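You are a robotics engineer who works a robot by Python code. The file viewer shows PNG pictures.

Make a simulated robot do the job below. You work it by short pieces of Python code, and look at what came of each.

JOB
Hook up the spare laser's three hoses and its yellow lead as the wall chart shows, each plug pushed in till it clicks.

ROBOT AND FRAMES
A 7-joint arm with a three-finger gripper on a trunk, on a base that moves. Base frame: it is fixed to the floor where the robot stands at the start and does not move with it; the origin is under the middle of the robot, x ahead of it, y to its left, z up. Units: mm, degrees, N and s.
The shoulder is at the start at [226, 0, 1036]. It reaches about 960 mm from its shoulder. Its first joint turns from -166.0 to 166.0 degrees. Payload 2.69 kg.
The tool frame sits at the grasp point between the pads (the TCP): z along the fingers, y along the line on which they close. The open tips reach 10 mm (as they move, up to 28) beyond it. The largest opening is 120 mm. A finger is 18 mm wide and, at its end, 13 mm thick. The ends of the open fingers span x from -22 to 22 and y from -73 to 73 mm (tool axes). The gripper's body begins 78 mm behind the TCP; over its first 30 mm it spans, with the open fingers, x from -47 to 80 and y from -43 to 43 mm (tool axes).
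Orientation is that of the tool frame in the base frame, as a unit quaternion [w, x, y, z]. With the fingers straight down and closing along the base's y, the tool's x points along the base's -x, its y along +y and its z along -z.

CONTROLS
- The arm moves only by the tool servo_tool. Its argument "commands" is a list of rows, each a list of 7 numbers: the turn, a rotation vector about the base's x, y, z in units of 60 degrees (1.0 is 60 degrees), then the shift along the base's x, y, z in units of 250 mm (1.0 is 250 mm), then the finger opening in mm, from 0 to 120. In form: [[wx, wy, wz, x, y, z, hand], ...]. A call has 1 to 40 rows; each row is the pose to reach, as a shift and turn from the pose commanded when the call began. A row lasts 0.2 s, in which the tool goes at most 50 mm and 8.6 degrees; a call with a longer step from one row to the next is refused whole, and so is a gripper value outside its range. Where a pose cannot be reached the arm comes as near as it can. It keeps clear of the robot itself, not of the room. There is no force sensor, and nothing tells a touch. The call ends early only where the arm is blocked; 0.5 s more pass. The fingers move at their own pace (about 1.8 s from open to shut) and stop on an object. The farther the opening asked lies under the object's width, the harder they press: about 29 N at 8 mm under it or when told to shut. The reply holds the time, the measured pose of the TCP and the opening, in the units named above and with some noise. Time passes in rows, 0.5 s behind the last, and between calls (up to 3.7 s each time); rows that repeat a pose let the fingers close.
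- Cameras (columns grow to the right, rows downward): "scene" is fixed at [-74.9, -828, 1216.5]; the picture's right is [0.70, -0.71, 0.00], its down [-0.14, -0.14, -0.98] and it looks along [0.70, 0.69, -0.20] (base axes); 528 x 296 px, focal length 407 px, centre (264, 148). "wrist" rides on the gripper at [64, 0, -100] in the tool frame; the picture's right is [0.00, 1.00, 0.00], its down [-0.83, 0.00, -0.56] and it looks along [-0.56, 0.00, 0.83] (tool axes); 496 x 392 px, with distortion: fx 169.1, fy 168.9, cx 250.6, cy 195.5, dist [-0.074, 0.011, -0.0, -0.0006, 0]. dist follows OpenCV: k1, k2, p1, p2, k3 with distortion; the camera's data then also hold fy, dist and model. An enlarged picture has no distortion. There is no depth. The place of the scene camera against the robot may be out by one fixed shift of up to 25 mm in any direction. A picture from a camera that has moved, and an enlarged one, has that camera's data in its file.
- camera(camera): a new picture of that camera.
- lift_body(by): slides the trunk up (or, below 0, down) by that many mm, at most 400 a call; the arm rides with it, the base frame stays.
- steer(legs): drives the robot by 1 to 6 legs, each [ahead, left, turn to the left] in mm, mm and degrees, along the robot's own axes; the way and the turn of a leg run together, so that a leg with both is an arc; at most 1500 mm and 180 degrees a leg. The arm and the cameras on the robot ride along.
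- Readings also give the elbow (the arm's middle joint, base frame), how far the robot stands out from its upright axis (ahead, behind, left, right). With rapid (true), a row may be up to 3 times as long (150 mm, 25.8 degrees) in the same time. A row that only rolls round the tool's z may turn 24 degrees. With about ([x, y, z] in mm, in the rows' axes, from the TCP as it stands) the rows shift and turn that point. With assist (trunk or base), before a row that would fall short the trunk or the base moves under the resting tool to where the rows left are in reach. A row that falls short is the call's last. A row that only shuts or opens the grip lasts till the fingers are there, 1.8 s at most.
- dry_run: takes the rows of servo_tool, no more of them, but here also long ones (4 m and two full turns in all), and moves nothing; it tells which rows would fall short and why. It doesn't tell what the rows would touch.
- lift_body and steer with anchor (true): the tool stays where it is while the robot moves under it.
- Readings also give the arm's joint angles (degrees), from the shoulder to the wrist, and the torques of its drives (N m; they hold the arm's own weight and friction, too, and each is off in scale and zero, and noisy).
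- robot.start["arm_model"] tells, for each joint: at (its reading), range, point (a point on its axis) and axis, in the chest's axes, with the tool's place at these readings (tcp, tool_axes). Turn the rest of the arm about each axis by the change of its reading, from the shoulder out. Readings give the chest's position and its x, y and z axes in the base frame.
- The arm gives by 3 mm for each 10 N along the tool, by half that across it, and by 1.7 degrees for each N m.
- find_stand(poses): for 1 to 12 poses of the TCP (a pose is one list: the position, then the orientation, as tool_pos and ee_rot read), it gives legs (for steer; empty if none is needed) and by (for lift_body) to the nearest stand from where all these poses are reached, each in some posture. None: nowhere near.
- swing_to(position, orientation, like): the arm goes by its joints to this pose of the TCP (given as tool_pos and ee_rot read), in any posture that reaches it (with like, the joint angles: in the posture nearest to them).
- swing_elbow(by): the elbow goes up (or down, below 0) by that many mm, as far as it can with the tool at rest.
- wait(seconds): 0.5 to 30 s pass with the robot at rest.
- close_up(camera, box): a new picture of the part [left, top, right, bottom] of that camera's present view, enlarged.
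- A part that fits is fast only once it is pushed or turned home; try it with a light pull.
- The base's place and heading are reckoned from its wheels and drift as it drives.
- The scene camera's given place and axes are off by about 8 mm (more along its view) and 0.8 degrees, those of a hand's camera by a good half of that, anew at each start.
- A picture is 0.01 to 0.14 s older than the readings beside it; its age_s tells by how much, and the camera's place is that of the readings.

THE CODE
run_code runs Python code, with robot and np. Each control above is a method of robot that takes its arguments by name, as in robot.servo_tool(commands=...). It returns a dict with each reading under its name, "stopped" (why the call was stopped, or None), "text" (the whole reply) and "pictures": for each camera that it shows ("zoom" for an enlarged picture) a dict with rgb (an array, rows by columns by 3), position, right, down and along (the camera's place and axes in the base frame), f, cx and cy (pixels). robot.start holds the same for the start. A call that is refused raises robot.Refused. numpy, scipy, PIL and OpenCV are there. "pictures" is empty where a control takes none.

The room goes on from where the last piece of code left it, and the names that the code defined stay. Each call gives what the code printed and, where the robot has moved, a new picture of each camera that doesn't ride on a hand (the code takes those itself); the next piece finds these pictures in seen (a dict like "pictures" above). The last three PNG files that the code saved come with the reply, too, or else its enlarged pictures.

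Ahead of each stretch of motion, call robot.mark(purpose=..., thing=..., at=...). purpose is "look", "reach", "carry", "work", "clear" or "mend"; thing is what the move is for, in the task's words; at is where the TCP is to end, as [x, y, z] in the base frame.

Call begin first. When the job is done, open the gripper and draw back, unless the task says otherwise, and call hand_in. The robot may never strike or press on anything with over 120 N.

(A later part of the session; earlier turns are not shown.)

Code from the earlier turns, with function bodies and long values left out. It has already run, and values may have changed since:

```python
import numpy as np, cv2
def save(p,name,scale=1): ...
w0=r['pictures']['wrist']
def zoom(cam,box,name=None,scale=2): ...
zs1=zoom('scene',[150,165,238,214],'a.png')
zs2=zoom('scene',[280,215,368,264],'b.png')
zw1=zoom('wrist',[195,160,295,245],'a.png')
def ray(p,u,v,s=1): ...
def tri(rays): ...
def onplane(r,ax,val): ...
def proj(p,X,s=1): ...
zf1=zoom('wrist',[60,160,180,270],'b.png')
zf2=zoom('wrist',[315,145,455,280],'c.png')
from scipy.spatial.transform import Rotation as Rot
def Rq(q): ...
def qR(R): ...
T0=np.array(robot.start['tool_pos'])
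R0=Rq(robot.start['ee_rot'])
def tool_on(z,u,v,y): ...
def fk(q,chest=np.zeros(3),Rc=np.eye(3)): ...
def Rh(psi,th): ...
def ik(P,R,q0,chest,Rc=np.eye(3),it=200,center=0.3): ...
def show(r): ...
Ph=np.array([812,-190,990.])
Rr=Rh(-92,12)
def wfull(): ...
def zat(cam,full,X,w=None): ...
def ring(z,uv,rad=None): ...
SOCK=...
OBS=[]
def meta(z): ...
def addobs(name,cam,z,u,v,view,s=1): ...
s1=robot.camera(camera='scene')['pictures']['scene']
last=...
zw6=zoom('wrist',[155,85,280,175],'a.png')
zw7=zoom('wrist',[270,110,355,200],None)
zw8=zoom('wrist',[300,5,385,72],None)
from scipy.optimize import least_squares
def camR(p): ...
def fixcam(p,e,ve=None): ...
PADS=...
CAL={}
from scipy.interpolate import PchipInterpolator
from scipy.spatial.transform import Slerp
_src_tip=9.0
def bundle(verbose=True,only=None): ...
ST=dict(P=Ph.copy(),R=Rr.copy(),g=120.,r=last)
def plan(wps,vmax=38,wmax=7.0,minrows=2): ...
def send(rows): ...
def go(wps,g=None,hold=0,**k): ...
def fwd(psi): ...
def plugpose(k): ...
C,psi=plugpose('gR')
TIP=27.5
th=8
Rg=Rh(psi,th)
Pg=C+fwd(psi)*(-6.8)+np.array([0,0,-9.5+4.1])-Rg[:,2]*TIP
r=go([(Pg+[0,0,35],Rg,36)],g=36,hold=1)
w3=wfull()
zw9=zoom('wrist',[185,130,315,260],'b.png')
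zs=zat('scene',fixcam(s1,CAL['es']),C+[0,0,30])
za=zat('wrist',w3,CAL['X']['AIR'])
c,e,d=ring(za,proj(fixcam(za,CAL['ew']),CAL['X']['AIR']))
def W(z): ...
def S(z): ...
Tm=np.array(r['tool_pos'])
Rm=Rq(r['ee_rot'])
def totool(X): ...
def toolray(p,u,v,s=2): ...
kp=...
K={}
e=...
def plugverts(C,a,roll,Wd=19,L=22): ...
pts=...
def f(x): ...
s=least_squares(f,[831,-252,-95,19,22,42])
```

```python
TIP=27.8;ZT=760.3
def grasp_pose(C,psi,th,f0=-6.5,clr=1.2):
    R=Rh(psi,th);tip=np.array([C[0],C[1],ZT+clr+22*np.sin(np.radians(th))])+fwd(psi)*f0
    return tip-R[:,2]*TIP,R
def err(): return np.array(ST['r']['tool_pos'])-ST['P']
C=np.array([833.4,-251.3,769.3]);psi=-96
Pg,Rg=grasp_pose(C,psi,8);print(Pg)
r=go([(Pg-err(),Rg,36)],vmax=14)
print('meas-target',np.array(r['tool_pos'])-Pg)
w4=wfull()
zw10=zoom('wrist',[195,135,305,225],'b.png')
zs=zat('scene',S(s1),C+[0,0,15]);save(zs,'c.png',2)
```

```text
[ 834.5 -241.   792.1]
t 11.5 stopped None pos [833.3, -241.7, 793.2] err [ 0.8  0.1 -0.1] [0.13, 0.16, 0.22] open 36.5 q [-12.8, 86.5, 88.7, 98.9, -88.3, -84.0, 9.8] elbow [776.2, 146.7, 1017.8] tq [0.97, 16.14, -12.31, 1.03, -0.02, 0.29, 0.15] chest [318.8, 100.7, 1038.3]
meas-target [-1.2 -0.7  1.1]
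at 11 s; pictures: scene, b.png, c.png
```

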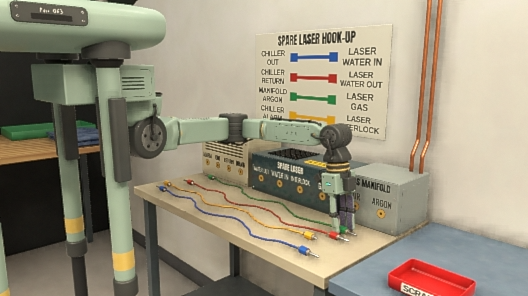

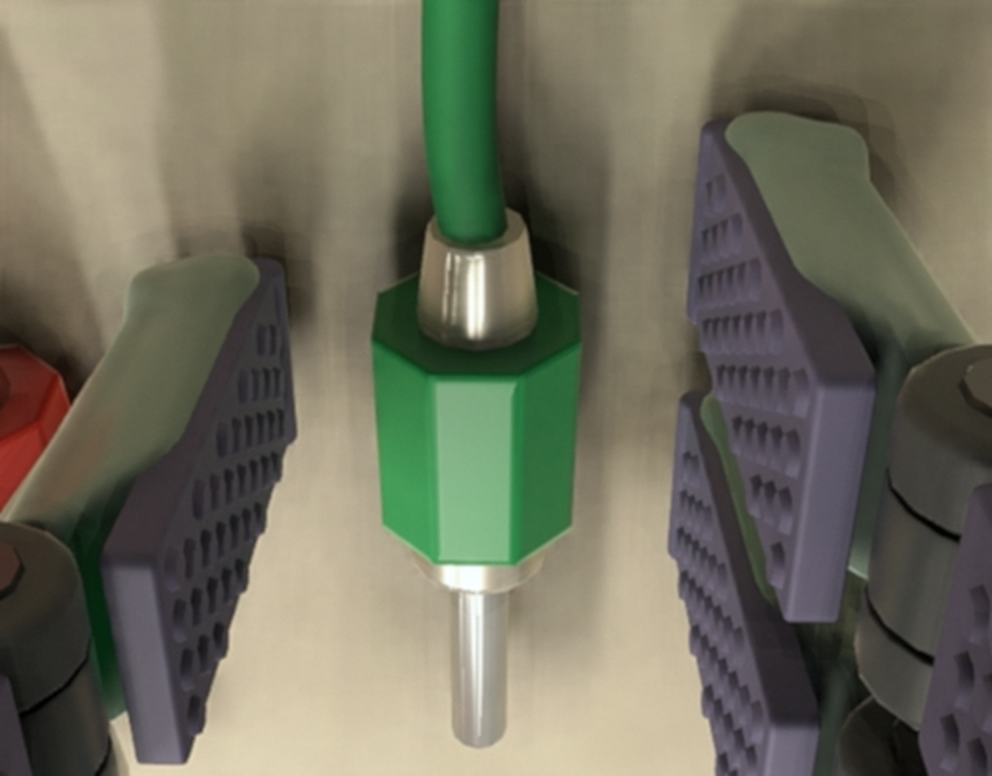

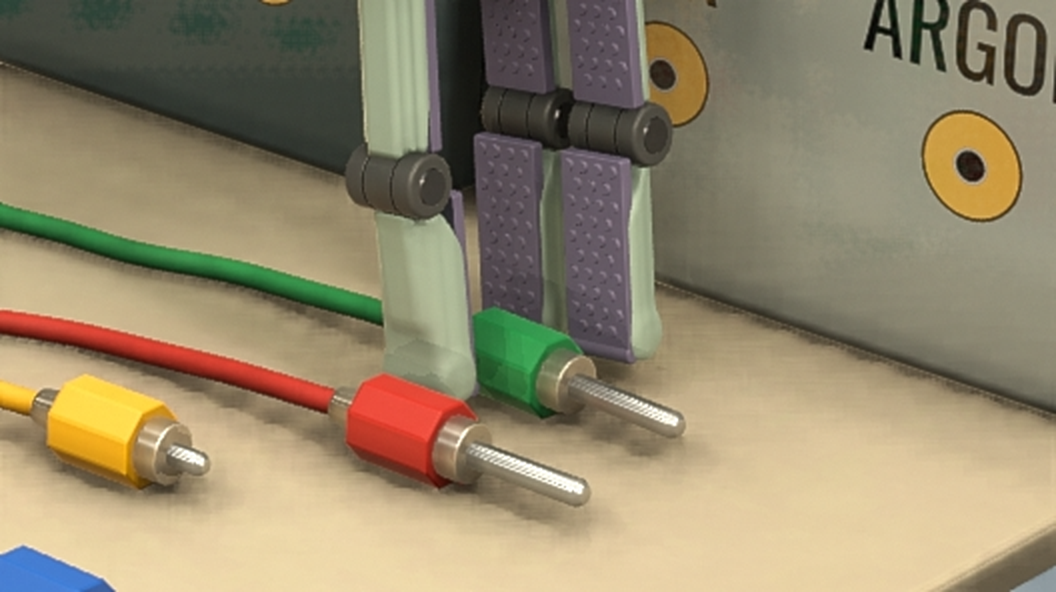

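```python
# fixed camera pose in the tool frame: mean of the reported ones, plus fitted mount error
CT=[]
def camtool_sample(p,r):
    Rm=Rq(np.array(r['ee_rot'])/np.linalg.norm(r['ee_rot']));CT.append((Rm.T@(p['position']-np.array(r['tool_pos'])),Rm.T@camR(p)))
camtool_sample(w0,robot.start);camtool_sample(w4,r)
print([c[0] for c in CT])
def cam_in_tool(z):
    pos=np.mean([c[0] for c in CT],0);R=Rot.from_matrix([c[1] for c in CT]).mean().as_matrix()
    q=dict(z);q.update(position=pos,right=R[:,0],down=R[:,1],along=R[:,2]);return fixcam(q,CAL['ew'])
Tm=np.array(r['tool_pos']);Rm=Rq(r['ee_rot'])
pts={(0,1):(519,376),(0,2):(433,376),(0,3):(372,340),(0,0):(581,343),(0,4):(377,294),(0,7):(578,293),(1,1):(514,564),(1,2):(440,563),(1,3):(383,523),(1,0):(572,527)}
def fitplug(p,pts,tip,C0,psi0,tipd=44,extra=[]):
    def f(x):
        a=fwd(x[3])*np.cos(np.radians(x[4]))+np.array([0,0,np.sin(np.radians(x[4]))])
        V=plugverts(x[:3],a,x[5],18,22);o=[]
        for (e,i),uv in pts.items(): o+=list(proj(p,V[8*e+i],2)-uv)
        if tip is not None: o+=list(proj(p,x[:3]+a*tipd,2)-tip)
        for q,d,uv in extra: o+=list(proj(q,x[:3]+a*d,2)-uv)
        return o
    s=least_squares(f,np.r_[C0,psi0,0,0]);return s.x,np.abs(s.fun).max()
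x,e=fitplug(W(zw10),pts,(479,722),C,-96);print(x,e,totool(x[:3]))
for n,a,b in [('B front',(669,552),(626,362)),('A front',(687,320),None),('tip',(479,722),(674,424)),('ft1',(440,563),(548,338)),('rt1',(433,376),(484,313))]:
    if b: X,e=tri([ray(W(zw10),*a,2),ray(S(zs),*b,2)]);print(n,X,totool(X),np.array(e))
```

```text
[array([ 63.5,  -1.9, -99.2]), array([  63.7,   -0.6, -100.4])]
[ 832.4 -251.6  769.7  -96.    -0.3   -0.7] 3.82411904902699 [-6.6  0.2 24.7]
B front [ 849.4 -269.4  770.2] [-22.6  18.9  26.3] [0.8 0.8]
tip [ 827.6 -295.6  769.4] [-50.4  -0.1  31. ] [0.2 0.2]
ft1 [ 828.  -261.3  779.4] [-18.   -3.2  16.4] [0.1 0.1]
rt1 [ 830.5 -241.3  778.6] [ 2.1 -2.8 14.5] [0.8 0.8]
at 11 s; pictures: none, as the robot has not moved
```

```python
r=go([(ST['P']+[0.3,0.3,-0.9],ST['R'],10)],g=10,hold=2)
w5=wfull();camtool_sample(w5,r)
zw11=zoom('wrist',[195,135,305,225],'b.png')
zs=zat('scene',S(s1),C+[0,0,15]);save(zs,'c.png',2)
```

```text
t 13.0 stopped None pos [833.8, -241.2, 793.2] err [1.  0.3 0.8] [0.05, 0.21, -0.27] open 18.7 q [-12.9, 86.4, 88.7, 98.8, -88.3, -84.1, 10.5] elbow [776.9, 147.1, 1017.6] tq [0.3, 15.7, -11.1, 0.75, 0.1, -0.04, 0.05] chest [318.6, 100.7, 1038.3]
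at 13 s; pictures: scene, b.png, c.png
```

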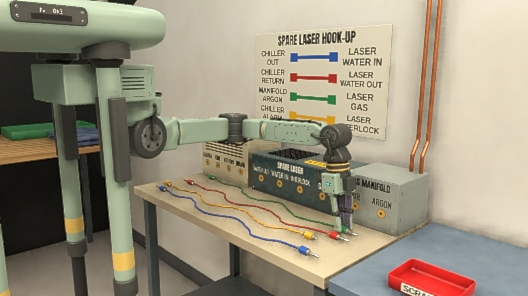

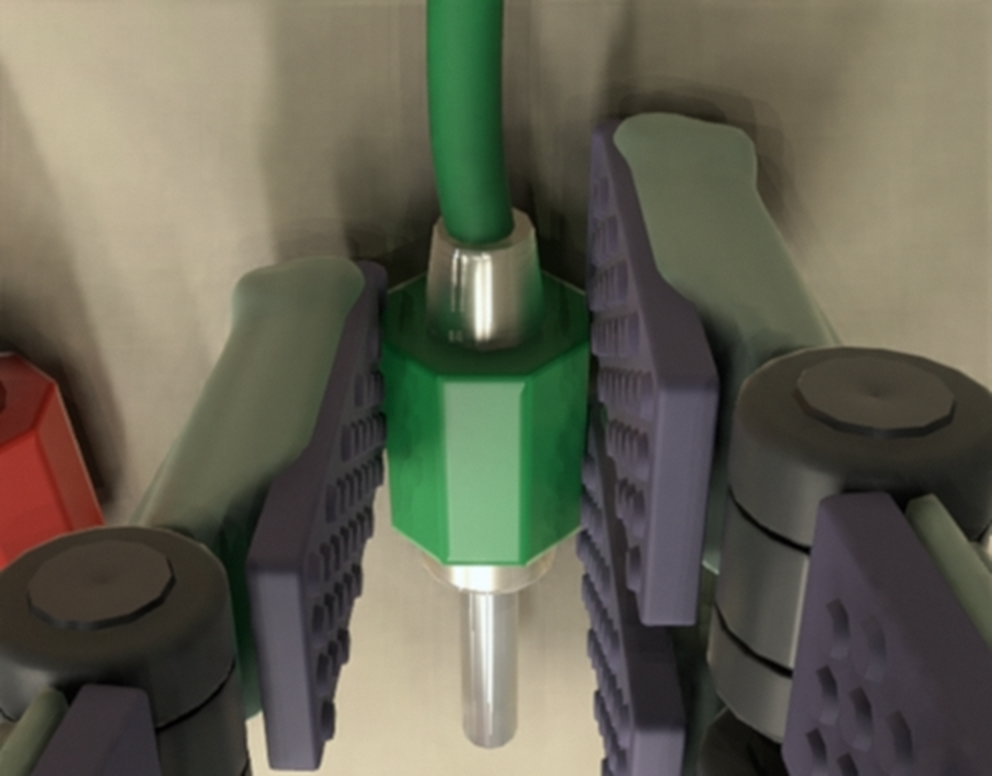

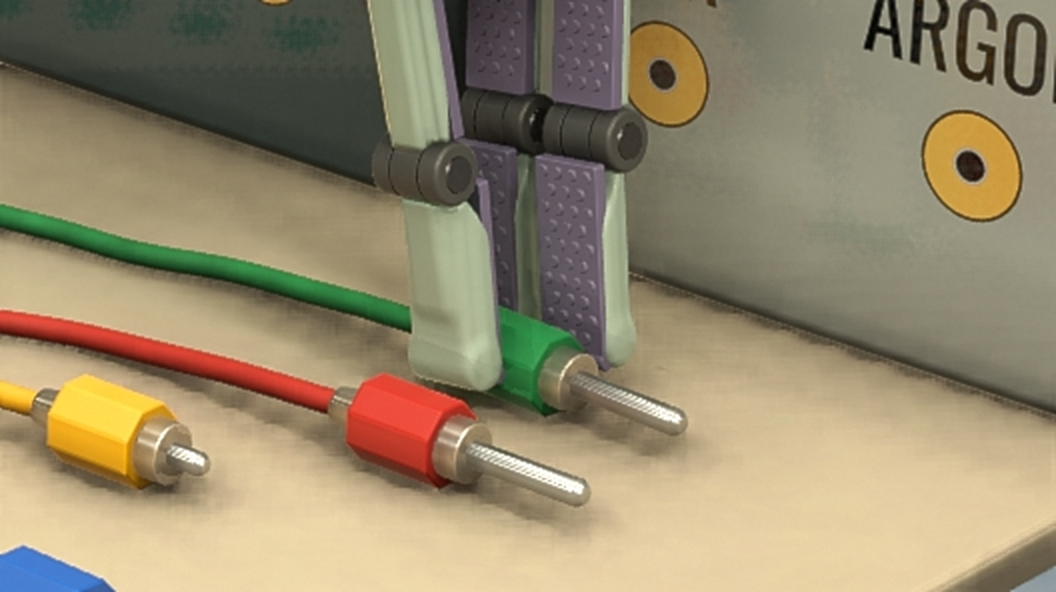

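```python
PSI=-2.06
def hold_pose(hole,gap,Ct,th,tipend=47,psi=None):
    """TCP pose that puts the pin's end 'gap' before the hole; Ct: plug centre in tool frame"""
    psi=PSI if psi is None else psi
    R=Rh(psi,th);return np.array(hole)-fwd(PSI)*(gap+tipend)-R@Ct,R
Ct=np.array([-6.6,0.6,24.7]);th=8
H=CAL['X']['ARGON'].copy()
P1,R1=hold_pose(H,7,Ct,th);print(P1)
robot.mark(purpose="carry",thing="green hose's right plug to the manifold's ARGON socket",at=list(P1))
P0=ST['P'].copy()
r=go([(P0+[0,0,25],Rh(-94,th),10),(np.array([835,-280,842]),Rh(-45,th),10),(P1-fwd(PSI)*10,Rh(-6,th),10),(P1,R1,10)],hold=1)
w6=wfull();camtool_sample(w6,r);save(w6,'a.png',2)
zw12=zoom('wrist',[195,150,305,240],'b.png')
zs=zat('scene',S(s1),H-fwd(PSI)*30);save(zs,'c.png',2)
```

```text
[ 846.2 -317.3  838.4]
t 16.7 stopped None pos [847.5, -316.7, 837.1] err [ 1.3  0.6 -1.3] [0.02, -0.03, 0.11] open 18.7 q [3.6, 93.5, 88.9, 85.6, -85.5, -90.9, -87.2] elbow [774.3, 43.0, 1060.0] tq [0.56, 19.26, -12.18, 0.21, 0.2, 0.1, 0.1] chest [318.8, 100.7, 1038.0]
at 17 s; pictures: scene, a.png, b.png, c.png
```

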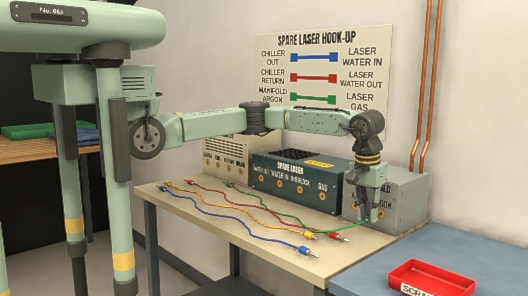

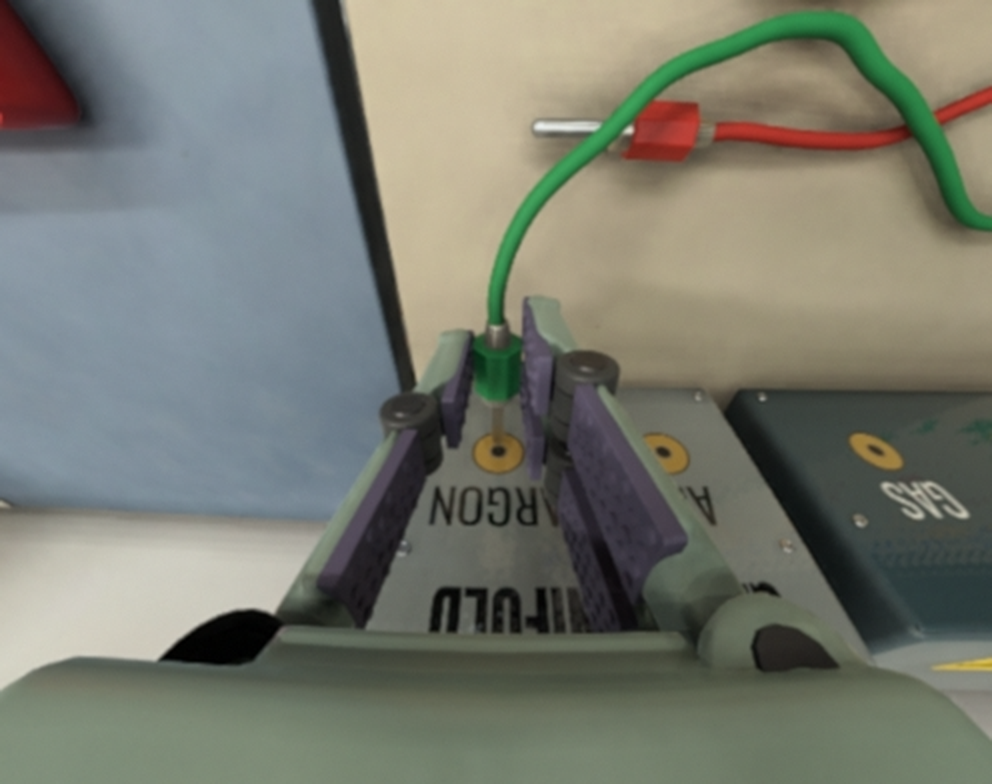

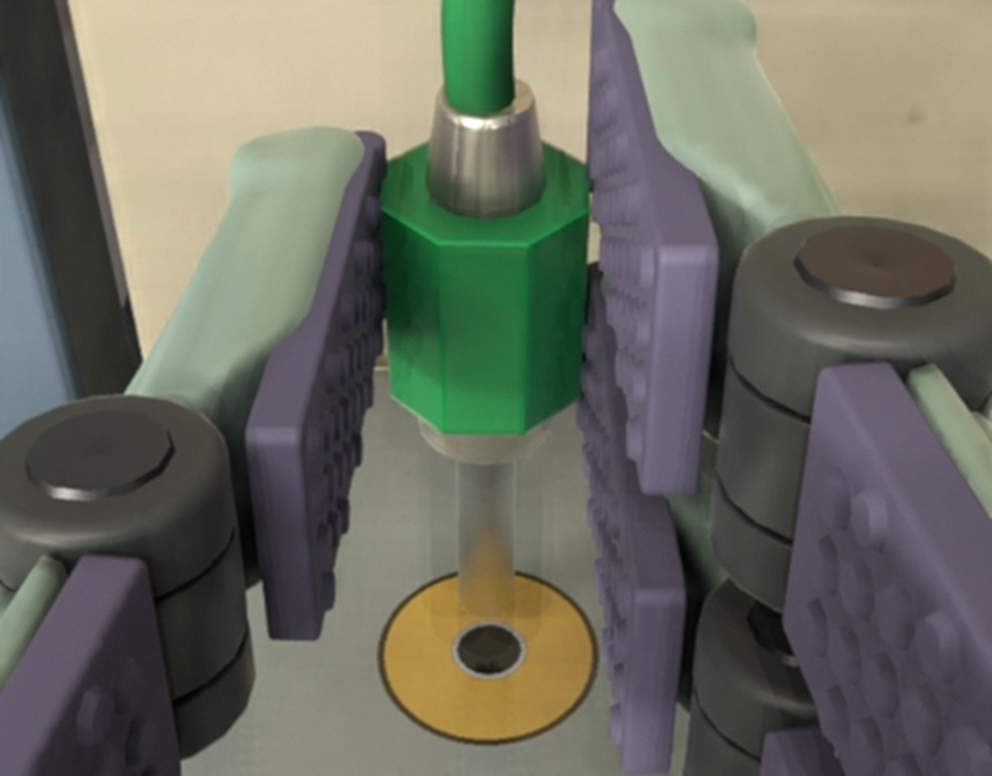

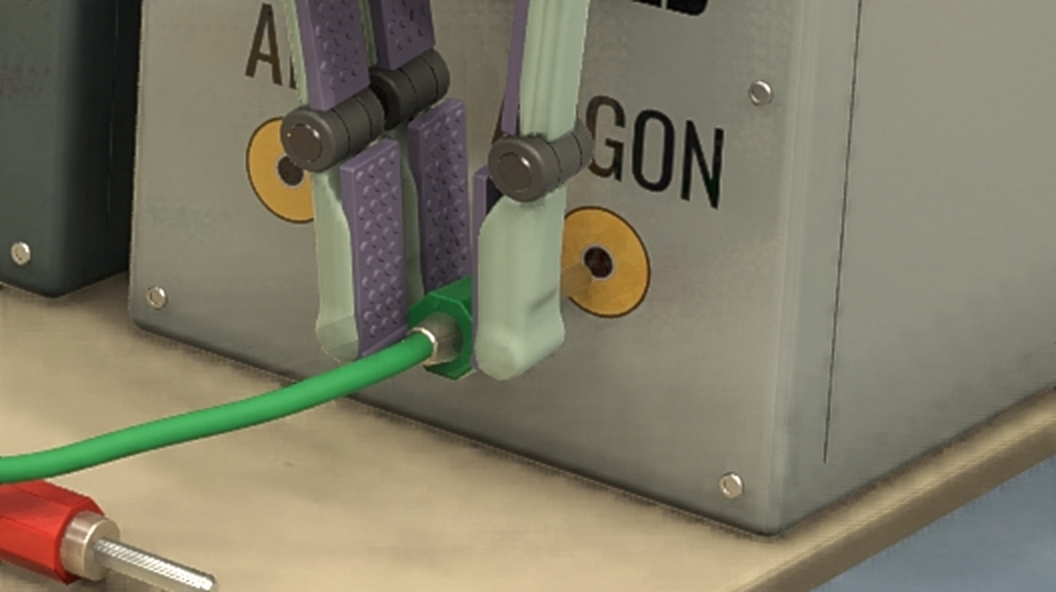

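```python
np.set_printoptions(precision=2)
pts={(0,1):(528,243),(0,2):(440,243),(0,3):(380,207),(0,0):(590,210),(0,4):(385,162),(0,7):(587,162),(1,1):(522,432),(1,2):(446,431),(1,3):(390,392),(1,0):(579,397)}
Tm=np.array(r['tool_pos']);Rm=Rq(r['ee_rot'])
x,e=fitplug(W(zw12),pts,None,H-fwd(PSI)*54,PSI);print('wrist only',x,e,totool(x[:3]))
x2,e=fitplug(W(zw12),pts,(487,590),H-fwd(PSI)*54,PSI,extra=[(S(zs),44,(580,274)),(S(zs),-21,(424,346))]);print('both',x2,e,totool(x2[:3]))
c,el,d=ring(zw12,(244,325));print(c*2+.5,el)
Hh,e=tri([ray(W(zw12),*c),ray(S(zs),597,261,2)]);print('hole',Hh,e,'prior',H)
def rel(x,Hh,tipend=47):
    a=fwd(x[3])*np.cos(np.radians(x[4]))+np.array([0,0,np.sin(np.radians(x[4]))])
    d=Hh-(x[:3]+a*tipend);return np.array([d@fwd(PSI),d@fwd(PSI+90),d[2]])
print('hole - tip (fwd,left,up)',rel(x,Hh),rel(x2,Hh))
print(proj(S(zs),x[:3]+fwd(x[3])*44,2),proj(S(zs),x[:3]-fwd(x[3])*21,2))
zz=robot.close_up(camera='wrist',box=[229,195,269,240])['pictures']['zoom'];save(zz,'a.png',2)
im=zs['rgb'][100:200,190:340];save(im,'b.png',7)
```

```text
wrist only [ 856.43 -316.99  815.06   -2.29   -0.89   -0.28] 2.8669598388310362 [-5.77  0.   23.08]
both [ 857.53 -317.07  813.79   -2.1     0.23   -0.25] 7.187439328342407 [-6.68 -0.04 24.48]
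[488.52 648.87] ((243.5631561279297, 327.65972900390625), (83.73470306396484, 104.26924896240234), 88.14273834228516)
hole [ 910.72 -318.62  815.04] [0.20386213410383103, 0.20386213410377244] prior [ 910.11 -318.99  814.87]
hole - tip (fwd,left,up) [7.32 0.52 0.72] [6.22 0.4  1.06]
[575.34 271.47] [413.9  341.67]
at 17 s; pictures: a.png, b.png
```

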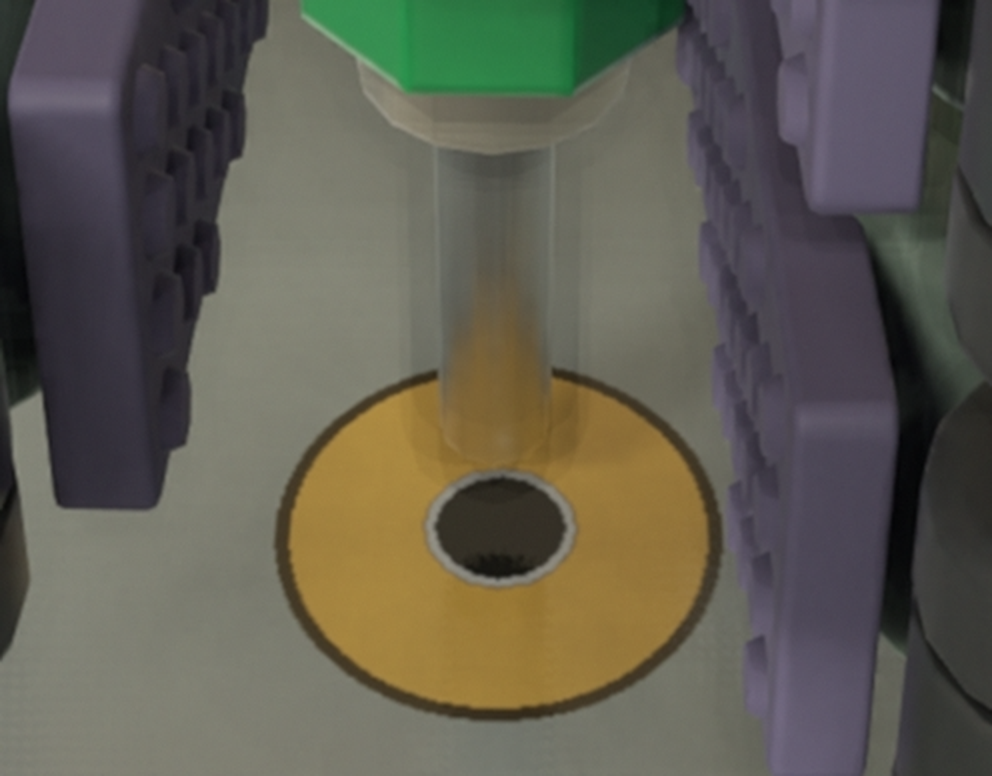

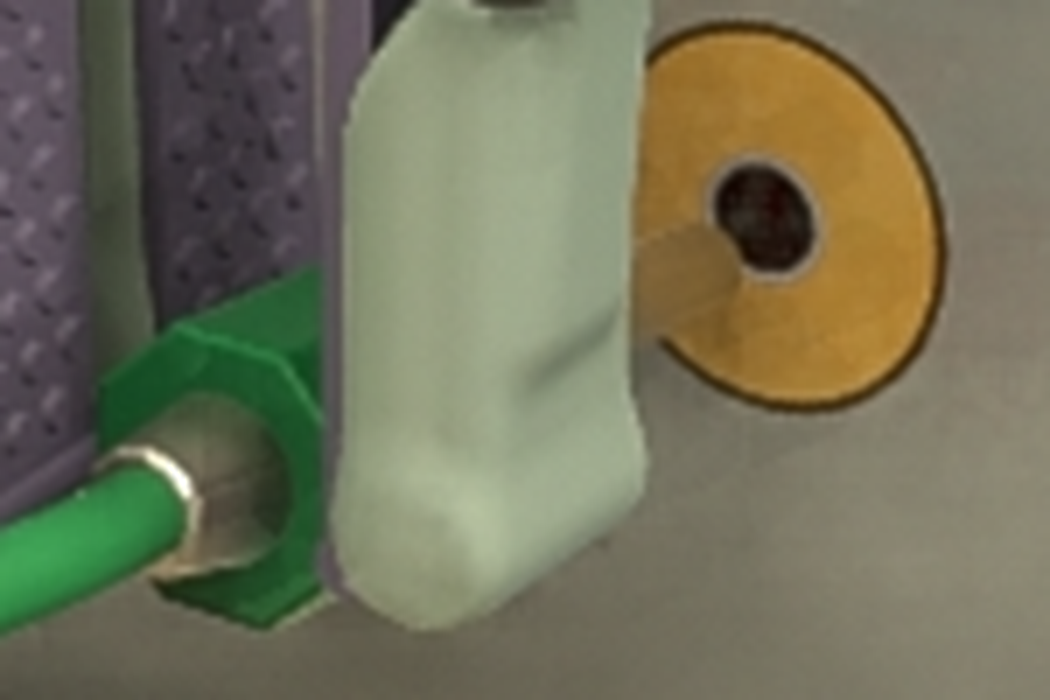

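```python
Xt,e=tri([ray(W(zz),496,412,2),ray(S(zs),578.6,278,2)]);Hh2,e2=tri([ray(W(zz),500,528,2),ray(S(zs),(765/7+190)*2,(217/7+100)*2,2)])
d=Hh2-Xt;dd=np.array([d@fwd(PSI)-3,d@fwd(PSI+90),d[2]]);print(Xt,Hh2,e,e2,dd,totool(Xt))
addobs('ARGON','w',zz,500,528,'w6',2)
robot.mark(purpose="work",thing="push the green hose's right plug into ARGON",at=list(ST['P']+fwd(PSI)*37))
Pa=ST['P']+fwd(PSI+90)*dd[1]+[0,0,(dd[2]+1.0)/2+0.2]
r=go([(Pa+fwd(PSI)*3,ST['R'],10),(Pa+fwd(PSI)*(dd[0]+20),ST['R'],10)],vmax=6)
def look2(H,n1='b.png',n2='c.png'):
    z=zoom('wrist',[195,150,305,240],n1);s=zat('scene',S(s1),H-fwd(PSI)*30);save(s,n2,2);return z,s
zw13,zs=look2(H)
```

```text
[ 902.93 -318.51  812.94] [ 911.52 -318.6   814.58] [0.23974331331237275, 0.2397433133124352] [0.19526021430078835, 0.195260214300759] [5.59 0.22 1.63] [-51.54   0.07  31.67]
t 18.2 stopped None pos [870.8, -318.7, 839.7] err [-0.94 -0.72 -0.23] [0.13, 0.32, 0.35] open 18.7 q [4.4, 93.1, 88.6, 80.6, -85.3, -91.1, -83.0] elbow [773.5, 34.8, 1056.7] tq [0.07, 19.83, -11.82, -0.88, 1.33, 0.75, 0.1] chest [318.6, 100.8, 1038.1]
at 18 s; pictures: scene, b.png, c.png
```

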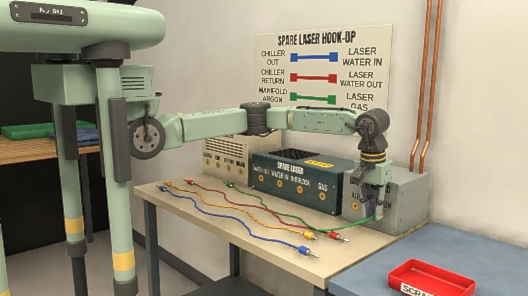

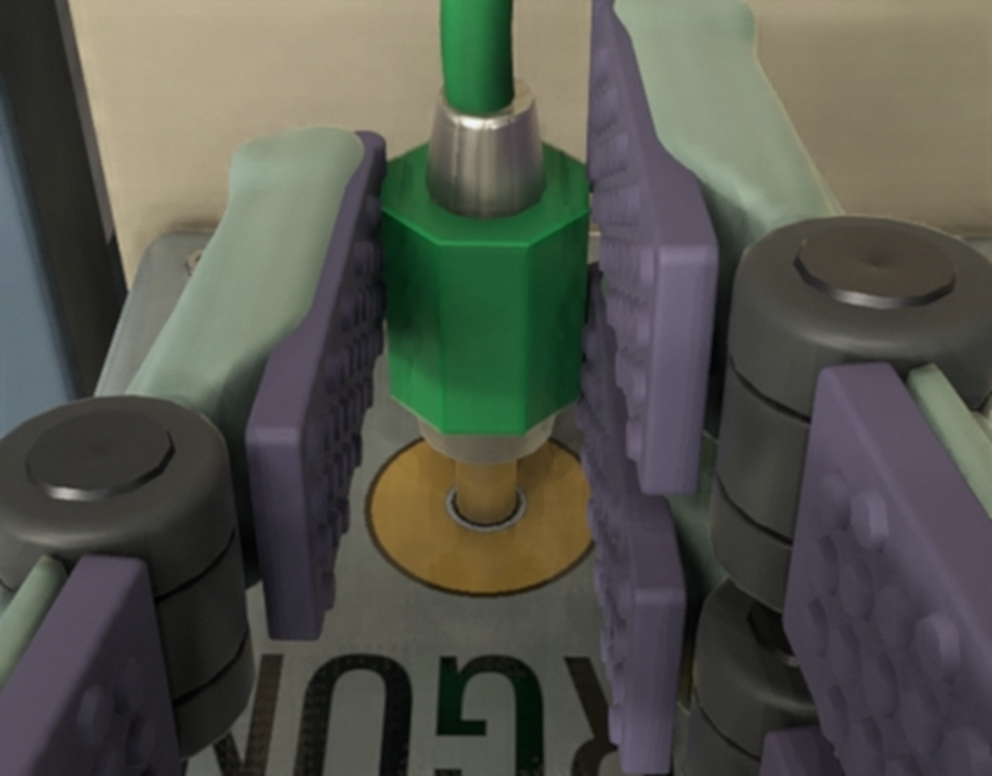

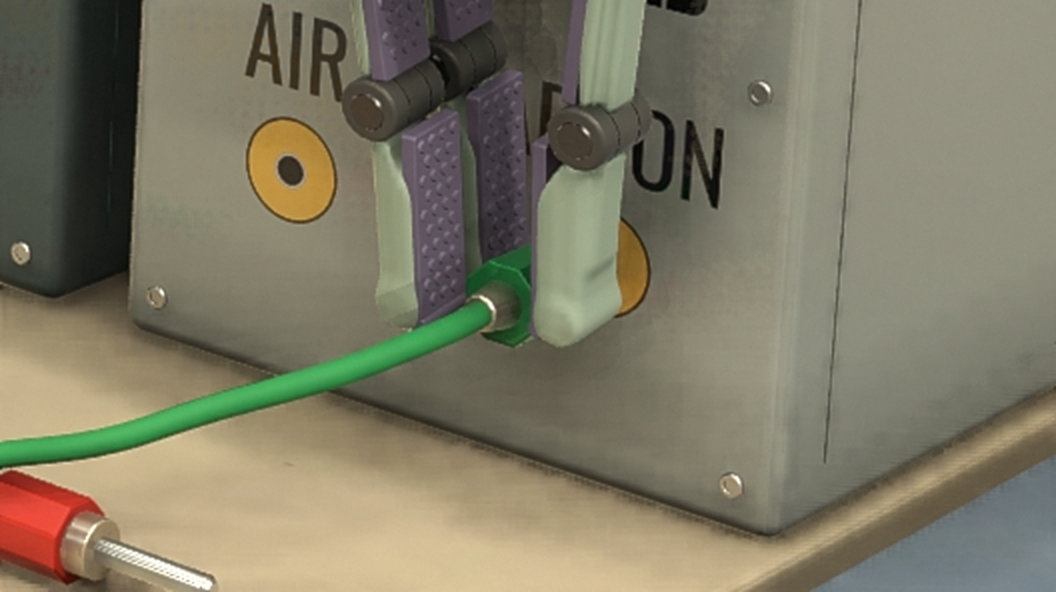

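```python
def force(r,r0):
    q=np.array(r['joint angles']);p,R,pts,axs=fk(q,np.array(r['chest position']),np.array(r['chest axes']).T)
    c=p+R@Ct;J=np.cross(axs,(c-pts)/1000)
    dt=np.array(r['joint torques'])-np.array(r0['joint torques']);w=np.array([.3,.15,.3,.5,2,2,0])
    F=np.linalg.lstsq(J*w[:,None],dt*w,rcond=None)[0];return np.array([F@fwd(PSI),F@fwd(PSI+90),F[2]])
rfree={'joint torques':[0.56,19.26,-12.18,0.21,0.2,0.1,0.1]}
print(force(r,rfree))
r=go([(ST['P']+fwd(PSI)*15.5,ST['R'],10)],vmax=5,hold=1)
print('force',force(r,rfree))
zw14,zs=look2(H)
```

```text
[ 4.73 -2.01 -1.33]
t 19.5 stopped None pos [882.5, -319.4, 838.9] err [-4.73 -0.86 -1.03] [0.16, 0.89, 0.0] open 18.6 q [5.2, 94.1, 89.4, 77.2, -86.9, -90.6, -80.4] elbow [771.7, 33.4, 1062.7] tq [-2.48, 21.94, -11.48, -3.25, 3.34, 1.57, 0.19] chest [318.5, 102.9, 1036.0]
force [13.04 -3.61 -1.8 ]
at 20 s; pictures: scene, b.png, c.png
```

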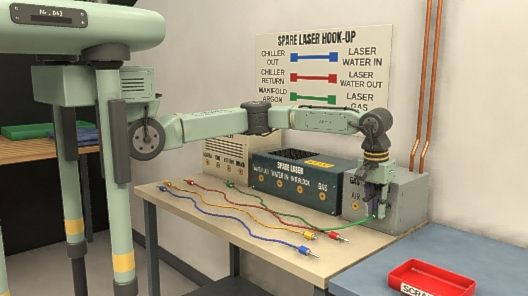

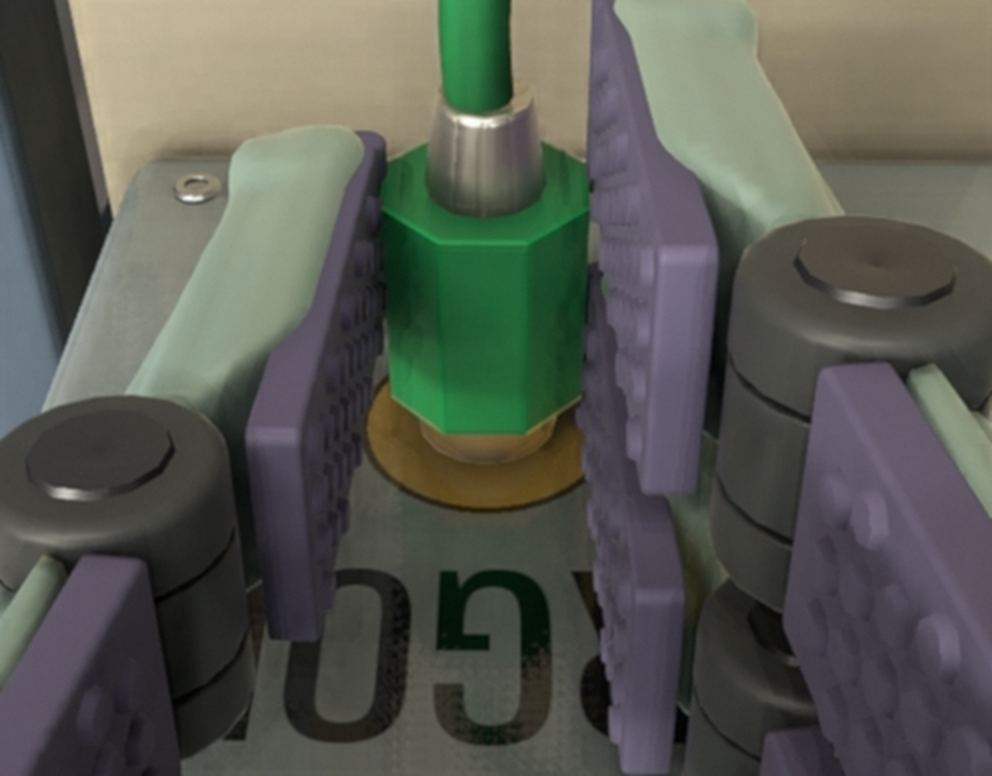

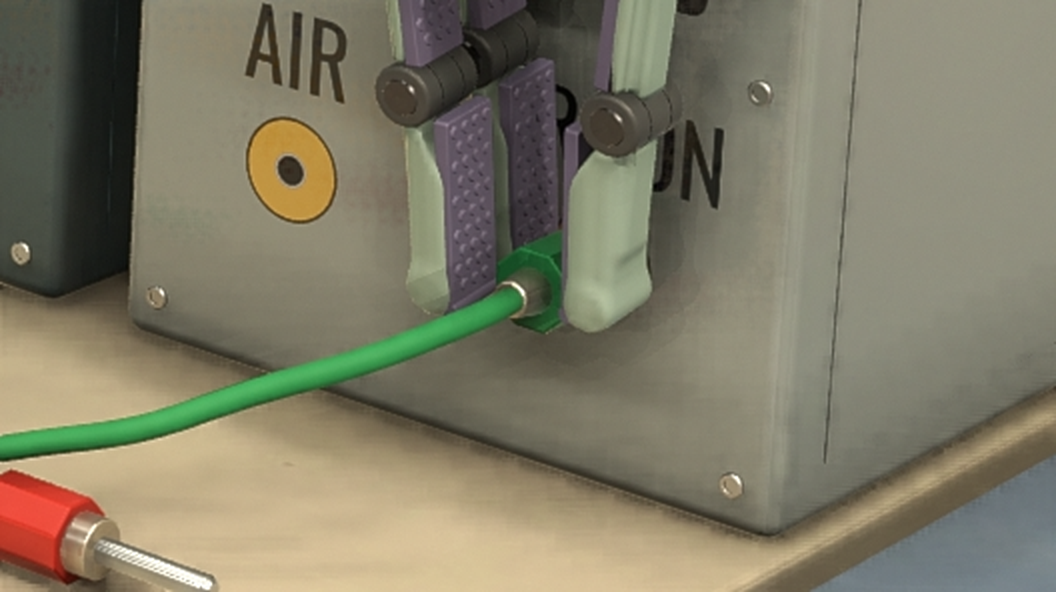

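```python
def camT(z): return cam_in_tool(z)
at=np.array([-np.cos(np.radians(8)),0,np.sin(np.radians(8))]);ut=np.array([-np.sin(np.radians(8)),0,-np.cos(np.radians(8))])
Ctt=np.array([-6.7,0,24.6])
from scipy.optimize import brentq
def Dof(z,v,up,Ctt=Ctt,at=at,ut=ut): return brentq(lambda D:proj(camT(z),Ctt+at*D+ut*up,2)[1]-v,-30,90)
# ring radius
o,d=ray(W(zw12),378,657,2);A=onplane((o,d),0,911.8);o,d=ray(W(zw12),599,657,2);B=onplane((o,d),0,911.8);RR=np.linalg.norm(A-B)/2;print('ring r',RR)
print('body front',Dof(zw14,432,9),'body rear',Dof(zw14,243,9),'collar',Dof(zw14,463,6.5))
print('zw13 hole',Dof(zw13,507,0),'ring',Dof(zw13,597,RR),'zw14 ring',Dof(zw14,510,RR))
```

```text
ring r 13.178108547501706
body front 10.86420156789154 body rear -10.939330823171787 collar 17.392579358836233
zw13 hole 30.387302264304164 ring 29.740148280742815 zw14 ring 17.10063055133724
at 20 s; pictures: none, as the robot has not moved
```

```python
robot.mark(purpose="work",thing="light pull on the green plug in ARGON",at=list(ST['P']-fwd(PSI)*7.7))
r=go([(ST['P']-fwd(PSI)*7.7,ST['R'],10)],vmax=5,hold=0)
print('force',force(r,rfree))
zw15,zs=look2(H)
def ringtop(z):
    im=z['rgb'];hsv=cv2.cvtColor(im,cv2.COLOR_RGB2HSV).astype(float)
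    col=slice(238,250);m=((hsv[:,col,0]>=12)&(hsv[:,col,0]<=28)&(hsv[:,col,1]>140)).mean(1)>0.5
    v=np.where(m)[0].max();g=im[:,col].astype(float).mean((1,2));k=v-2+np.argmin(g[v-2:v+6]);return k*2+0.5
for z in (zw13,zw14,zw15): print(ringtop(z),Dof(z,ringtop(z)+2,RR))
```

```text
t 20.6 stopped None pos [882.8, -318.2, 838.6] err [ 3.27  0.06 -1.33] [-0.09, -0.03, 0.1] open 18.6 q [4.6, 94.0, 89.3, 78.8, -85.9, -90.1, -81.4] elbow [774.2, 36.5, 1059.5] tq [2.01, 19.02, -11.67, 2.03, -1.31, -0.71, -0.03] chest [318.4, 100.5, 1035.2]
force [-6.29  2.23  0.28]
594.5 29.66307094921868
510.5 17.443379051500223
512.5 17.718401365303873
at 21 s; pictures: scene, b.png, c.png
```

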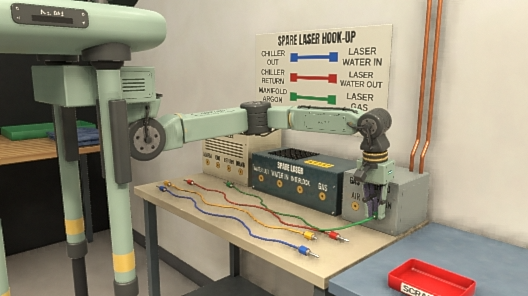

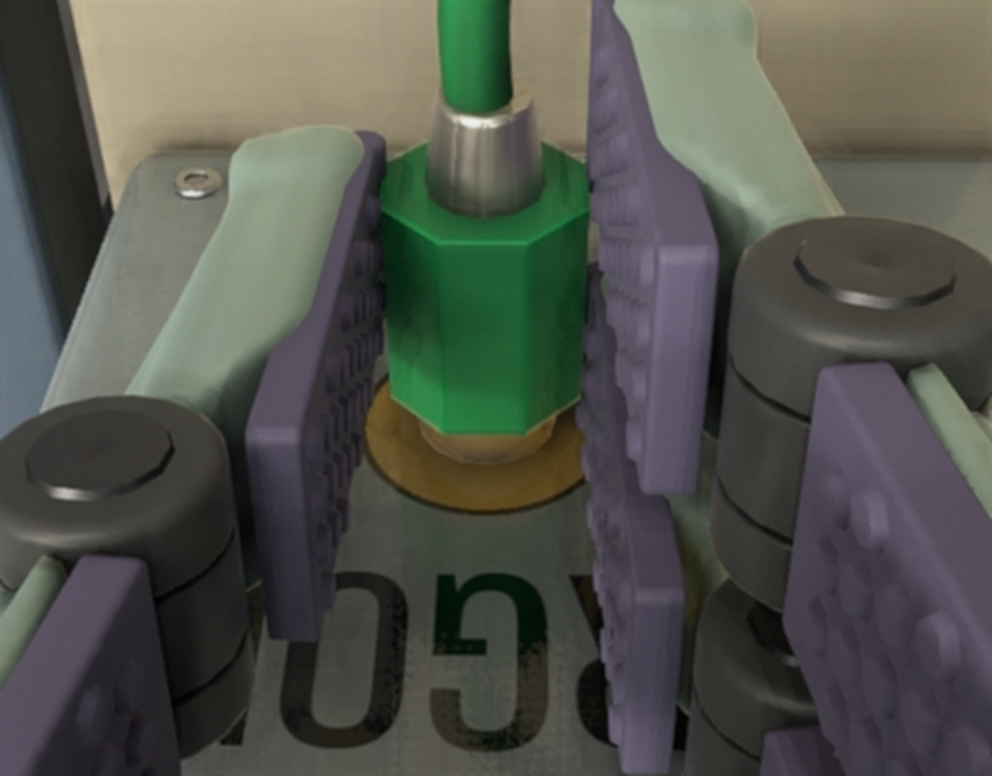

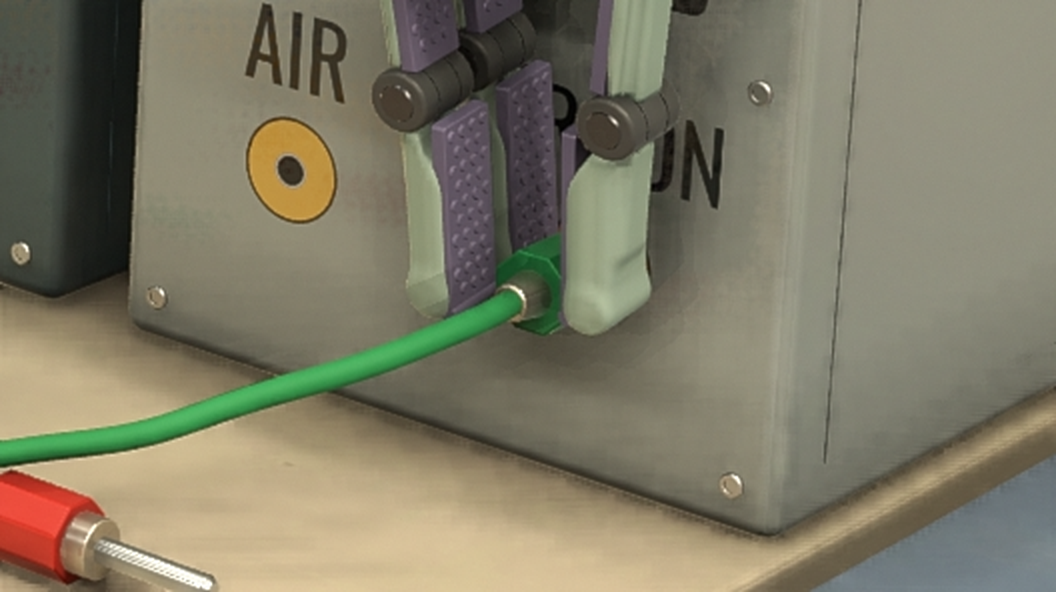

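```python
r=go([(ST['P']-fwd(PSI)*2,ST['R'],10)],vmax=5,hold=0)
print('force',force(r,rfree))
zw15,zs=look2(H)
print(ringtop(zw15),Dof(zw15,ringtop(zw15)+2,RR))
zl=zoom('scene',[195,160,283,209],'a.png')
```

```text
t 21.0 stopped None pos [882.7, -318.2, 838.5] err [ 5.17 -0.01 -1.43] [-0.22, -0.14, 0.21] open 18.6 q [4.5, 94.0, 89.3, 79.0, -85.7, -90.1, -81.6] elbow [772.7, 37.7, 1062.2] tq [3.03, 18.81, -11.92, 2.81, -2.05, -0.96, -0.07] chest [318.3, 100.5, 1035.2]
force [-9.35  2.78  0.99]
512.5 17.718401365303873
at 21 s; pictures: scene, b.png, c.png, a.png
```

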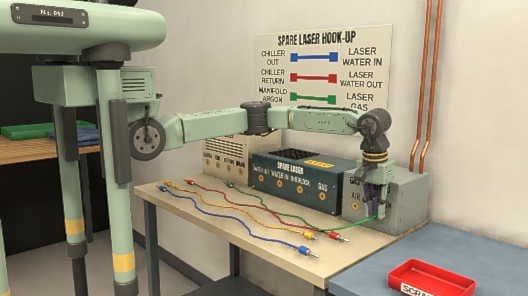

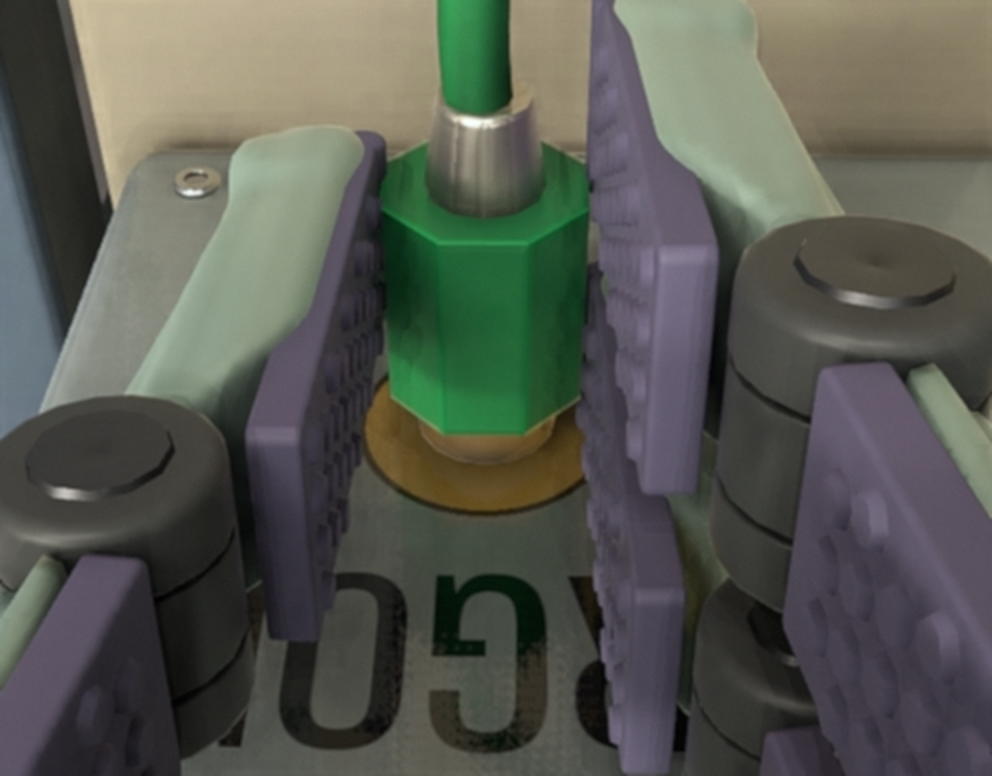

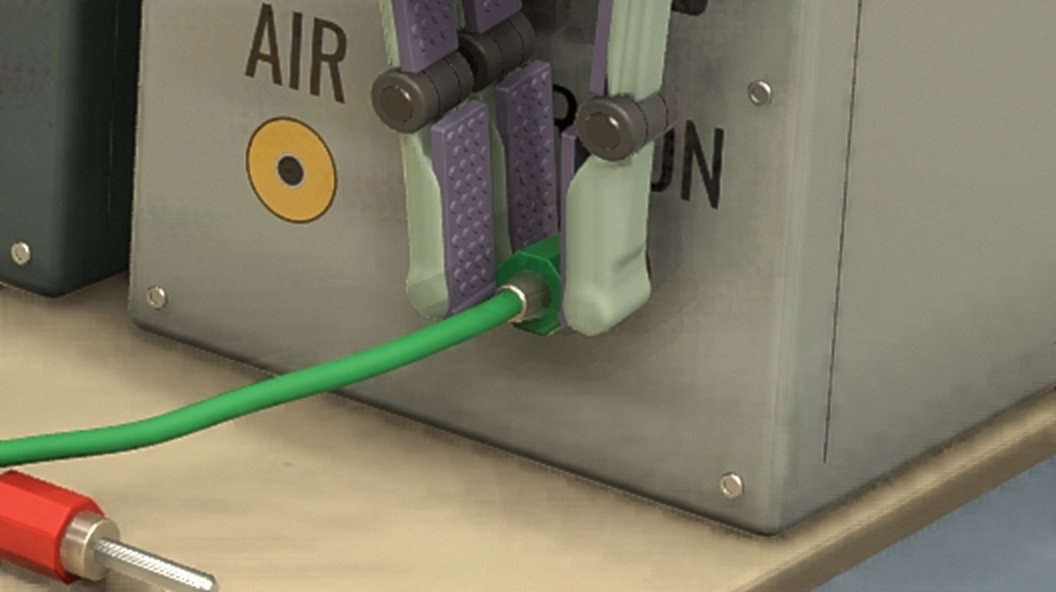

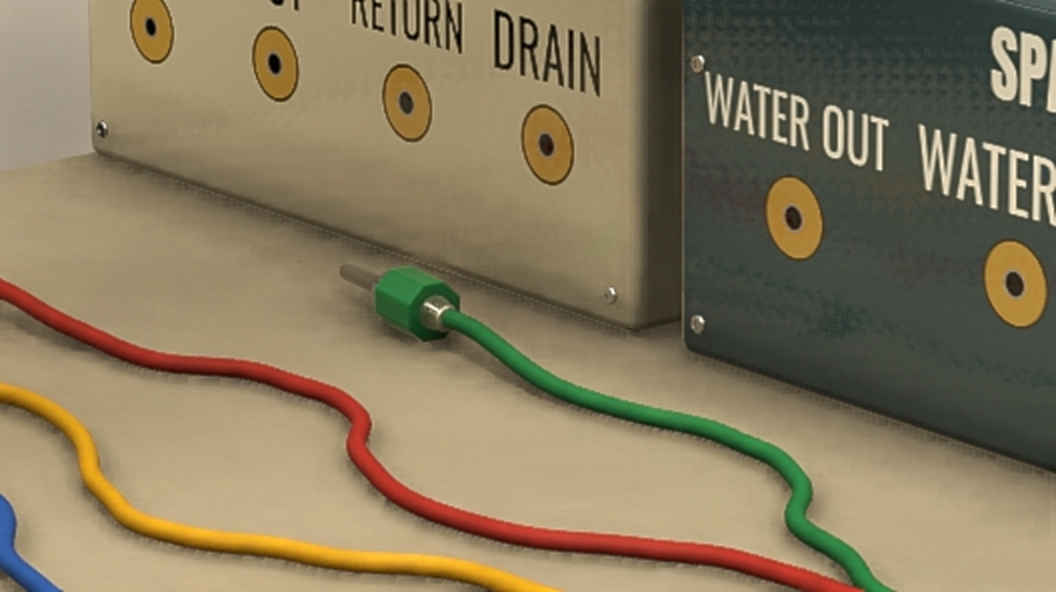

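```python
ZP=769.3
def sc_plug(z,tip,fer,s=2):
    t=onplane(ray(S(z),*tip,s),2,ZP);f=onplane(ray(S(z),*fer,s),2,ZP);d=t-f;psi=np.degrees(np.arctan2(d[1],d[0]))
    return t,f,psi,np.linalg.norm(d)
print(sc_plug(zl,(348,271),(446,318)))
for uv in [(97,153),(630,329),(692,350),(1056,472)]: print(onplane(ray(S(zl),*uv,2),2,ZT))
for n in SOCK: print(n,CAL['X'][n])
for k in ['bL','rL','bR','rR','yR']: print(k,plugpose(k))
```

```text
(array([894.25, 340.4 , 769.3 ]), array([882.84, 278.59, 769.3 ]), np.float64(79.5423804162193), np.float64(62.85995911406198))
[945.6  544.19 760.3 ]
[936.52 251.93 760.3 ]
[935.22 221.97 760.3 ]
[929.12  62.51 760.3 ]
ARGON [ 910.11 -318.99  814.87]
AIR [ 913.21 -234.93  814.98]
GAS [ 917.29 -112.92  815.04]
INTERLOCK [920.6  -18.86 815.04]
WIN [923.93  75.16 815.04]
WOUT [927.29 169.43 815.04]
DRAIN [932.   286.43 814.96]
RETURN [934.6  358.74 814.99]
OUT [937.2  431.07 814.99]
ALARM [939.82 503.64 814.99]
bL (array([679.36, 432.35, 769.49]), np.float64(88.81291931950332))
rL (array([801.31, 433.57, 769.36]), np.float64(89.08853261505583))
bR (array([ 655.08, -257.98,  769.26]), np.float64(-91.50185611266495))
rR (array([ 782.3 , -257.35,  769.48]), np.float64(-90.89916017811913))
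yR (array([ 734.28, -210.98,  769.3 ]), np.float64(-88.86358724728645))
at 21 s; pictures: none, as the robot has not moved
```

```python
wa=wfull();save(wa,'a.png',2)
zoom('scene',[275,205,363,254],'b.png')
zoom('scene',[215,170,391,268],'c.png')
```

```text
at 21 s; pictures: a.png, b.png, c.png
```

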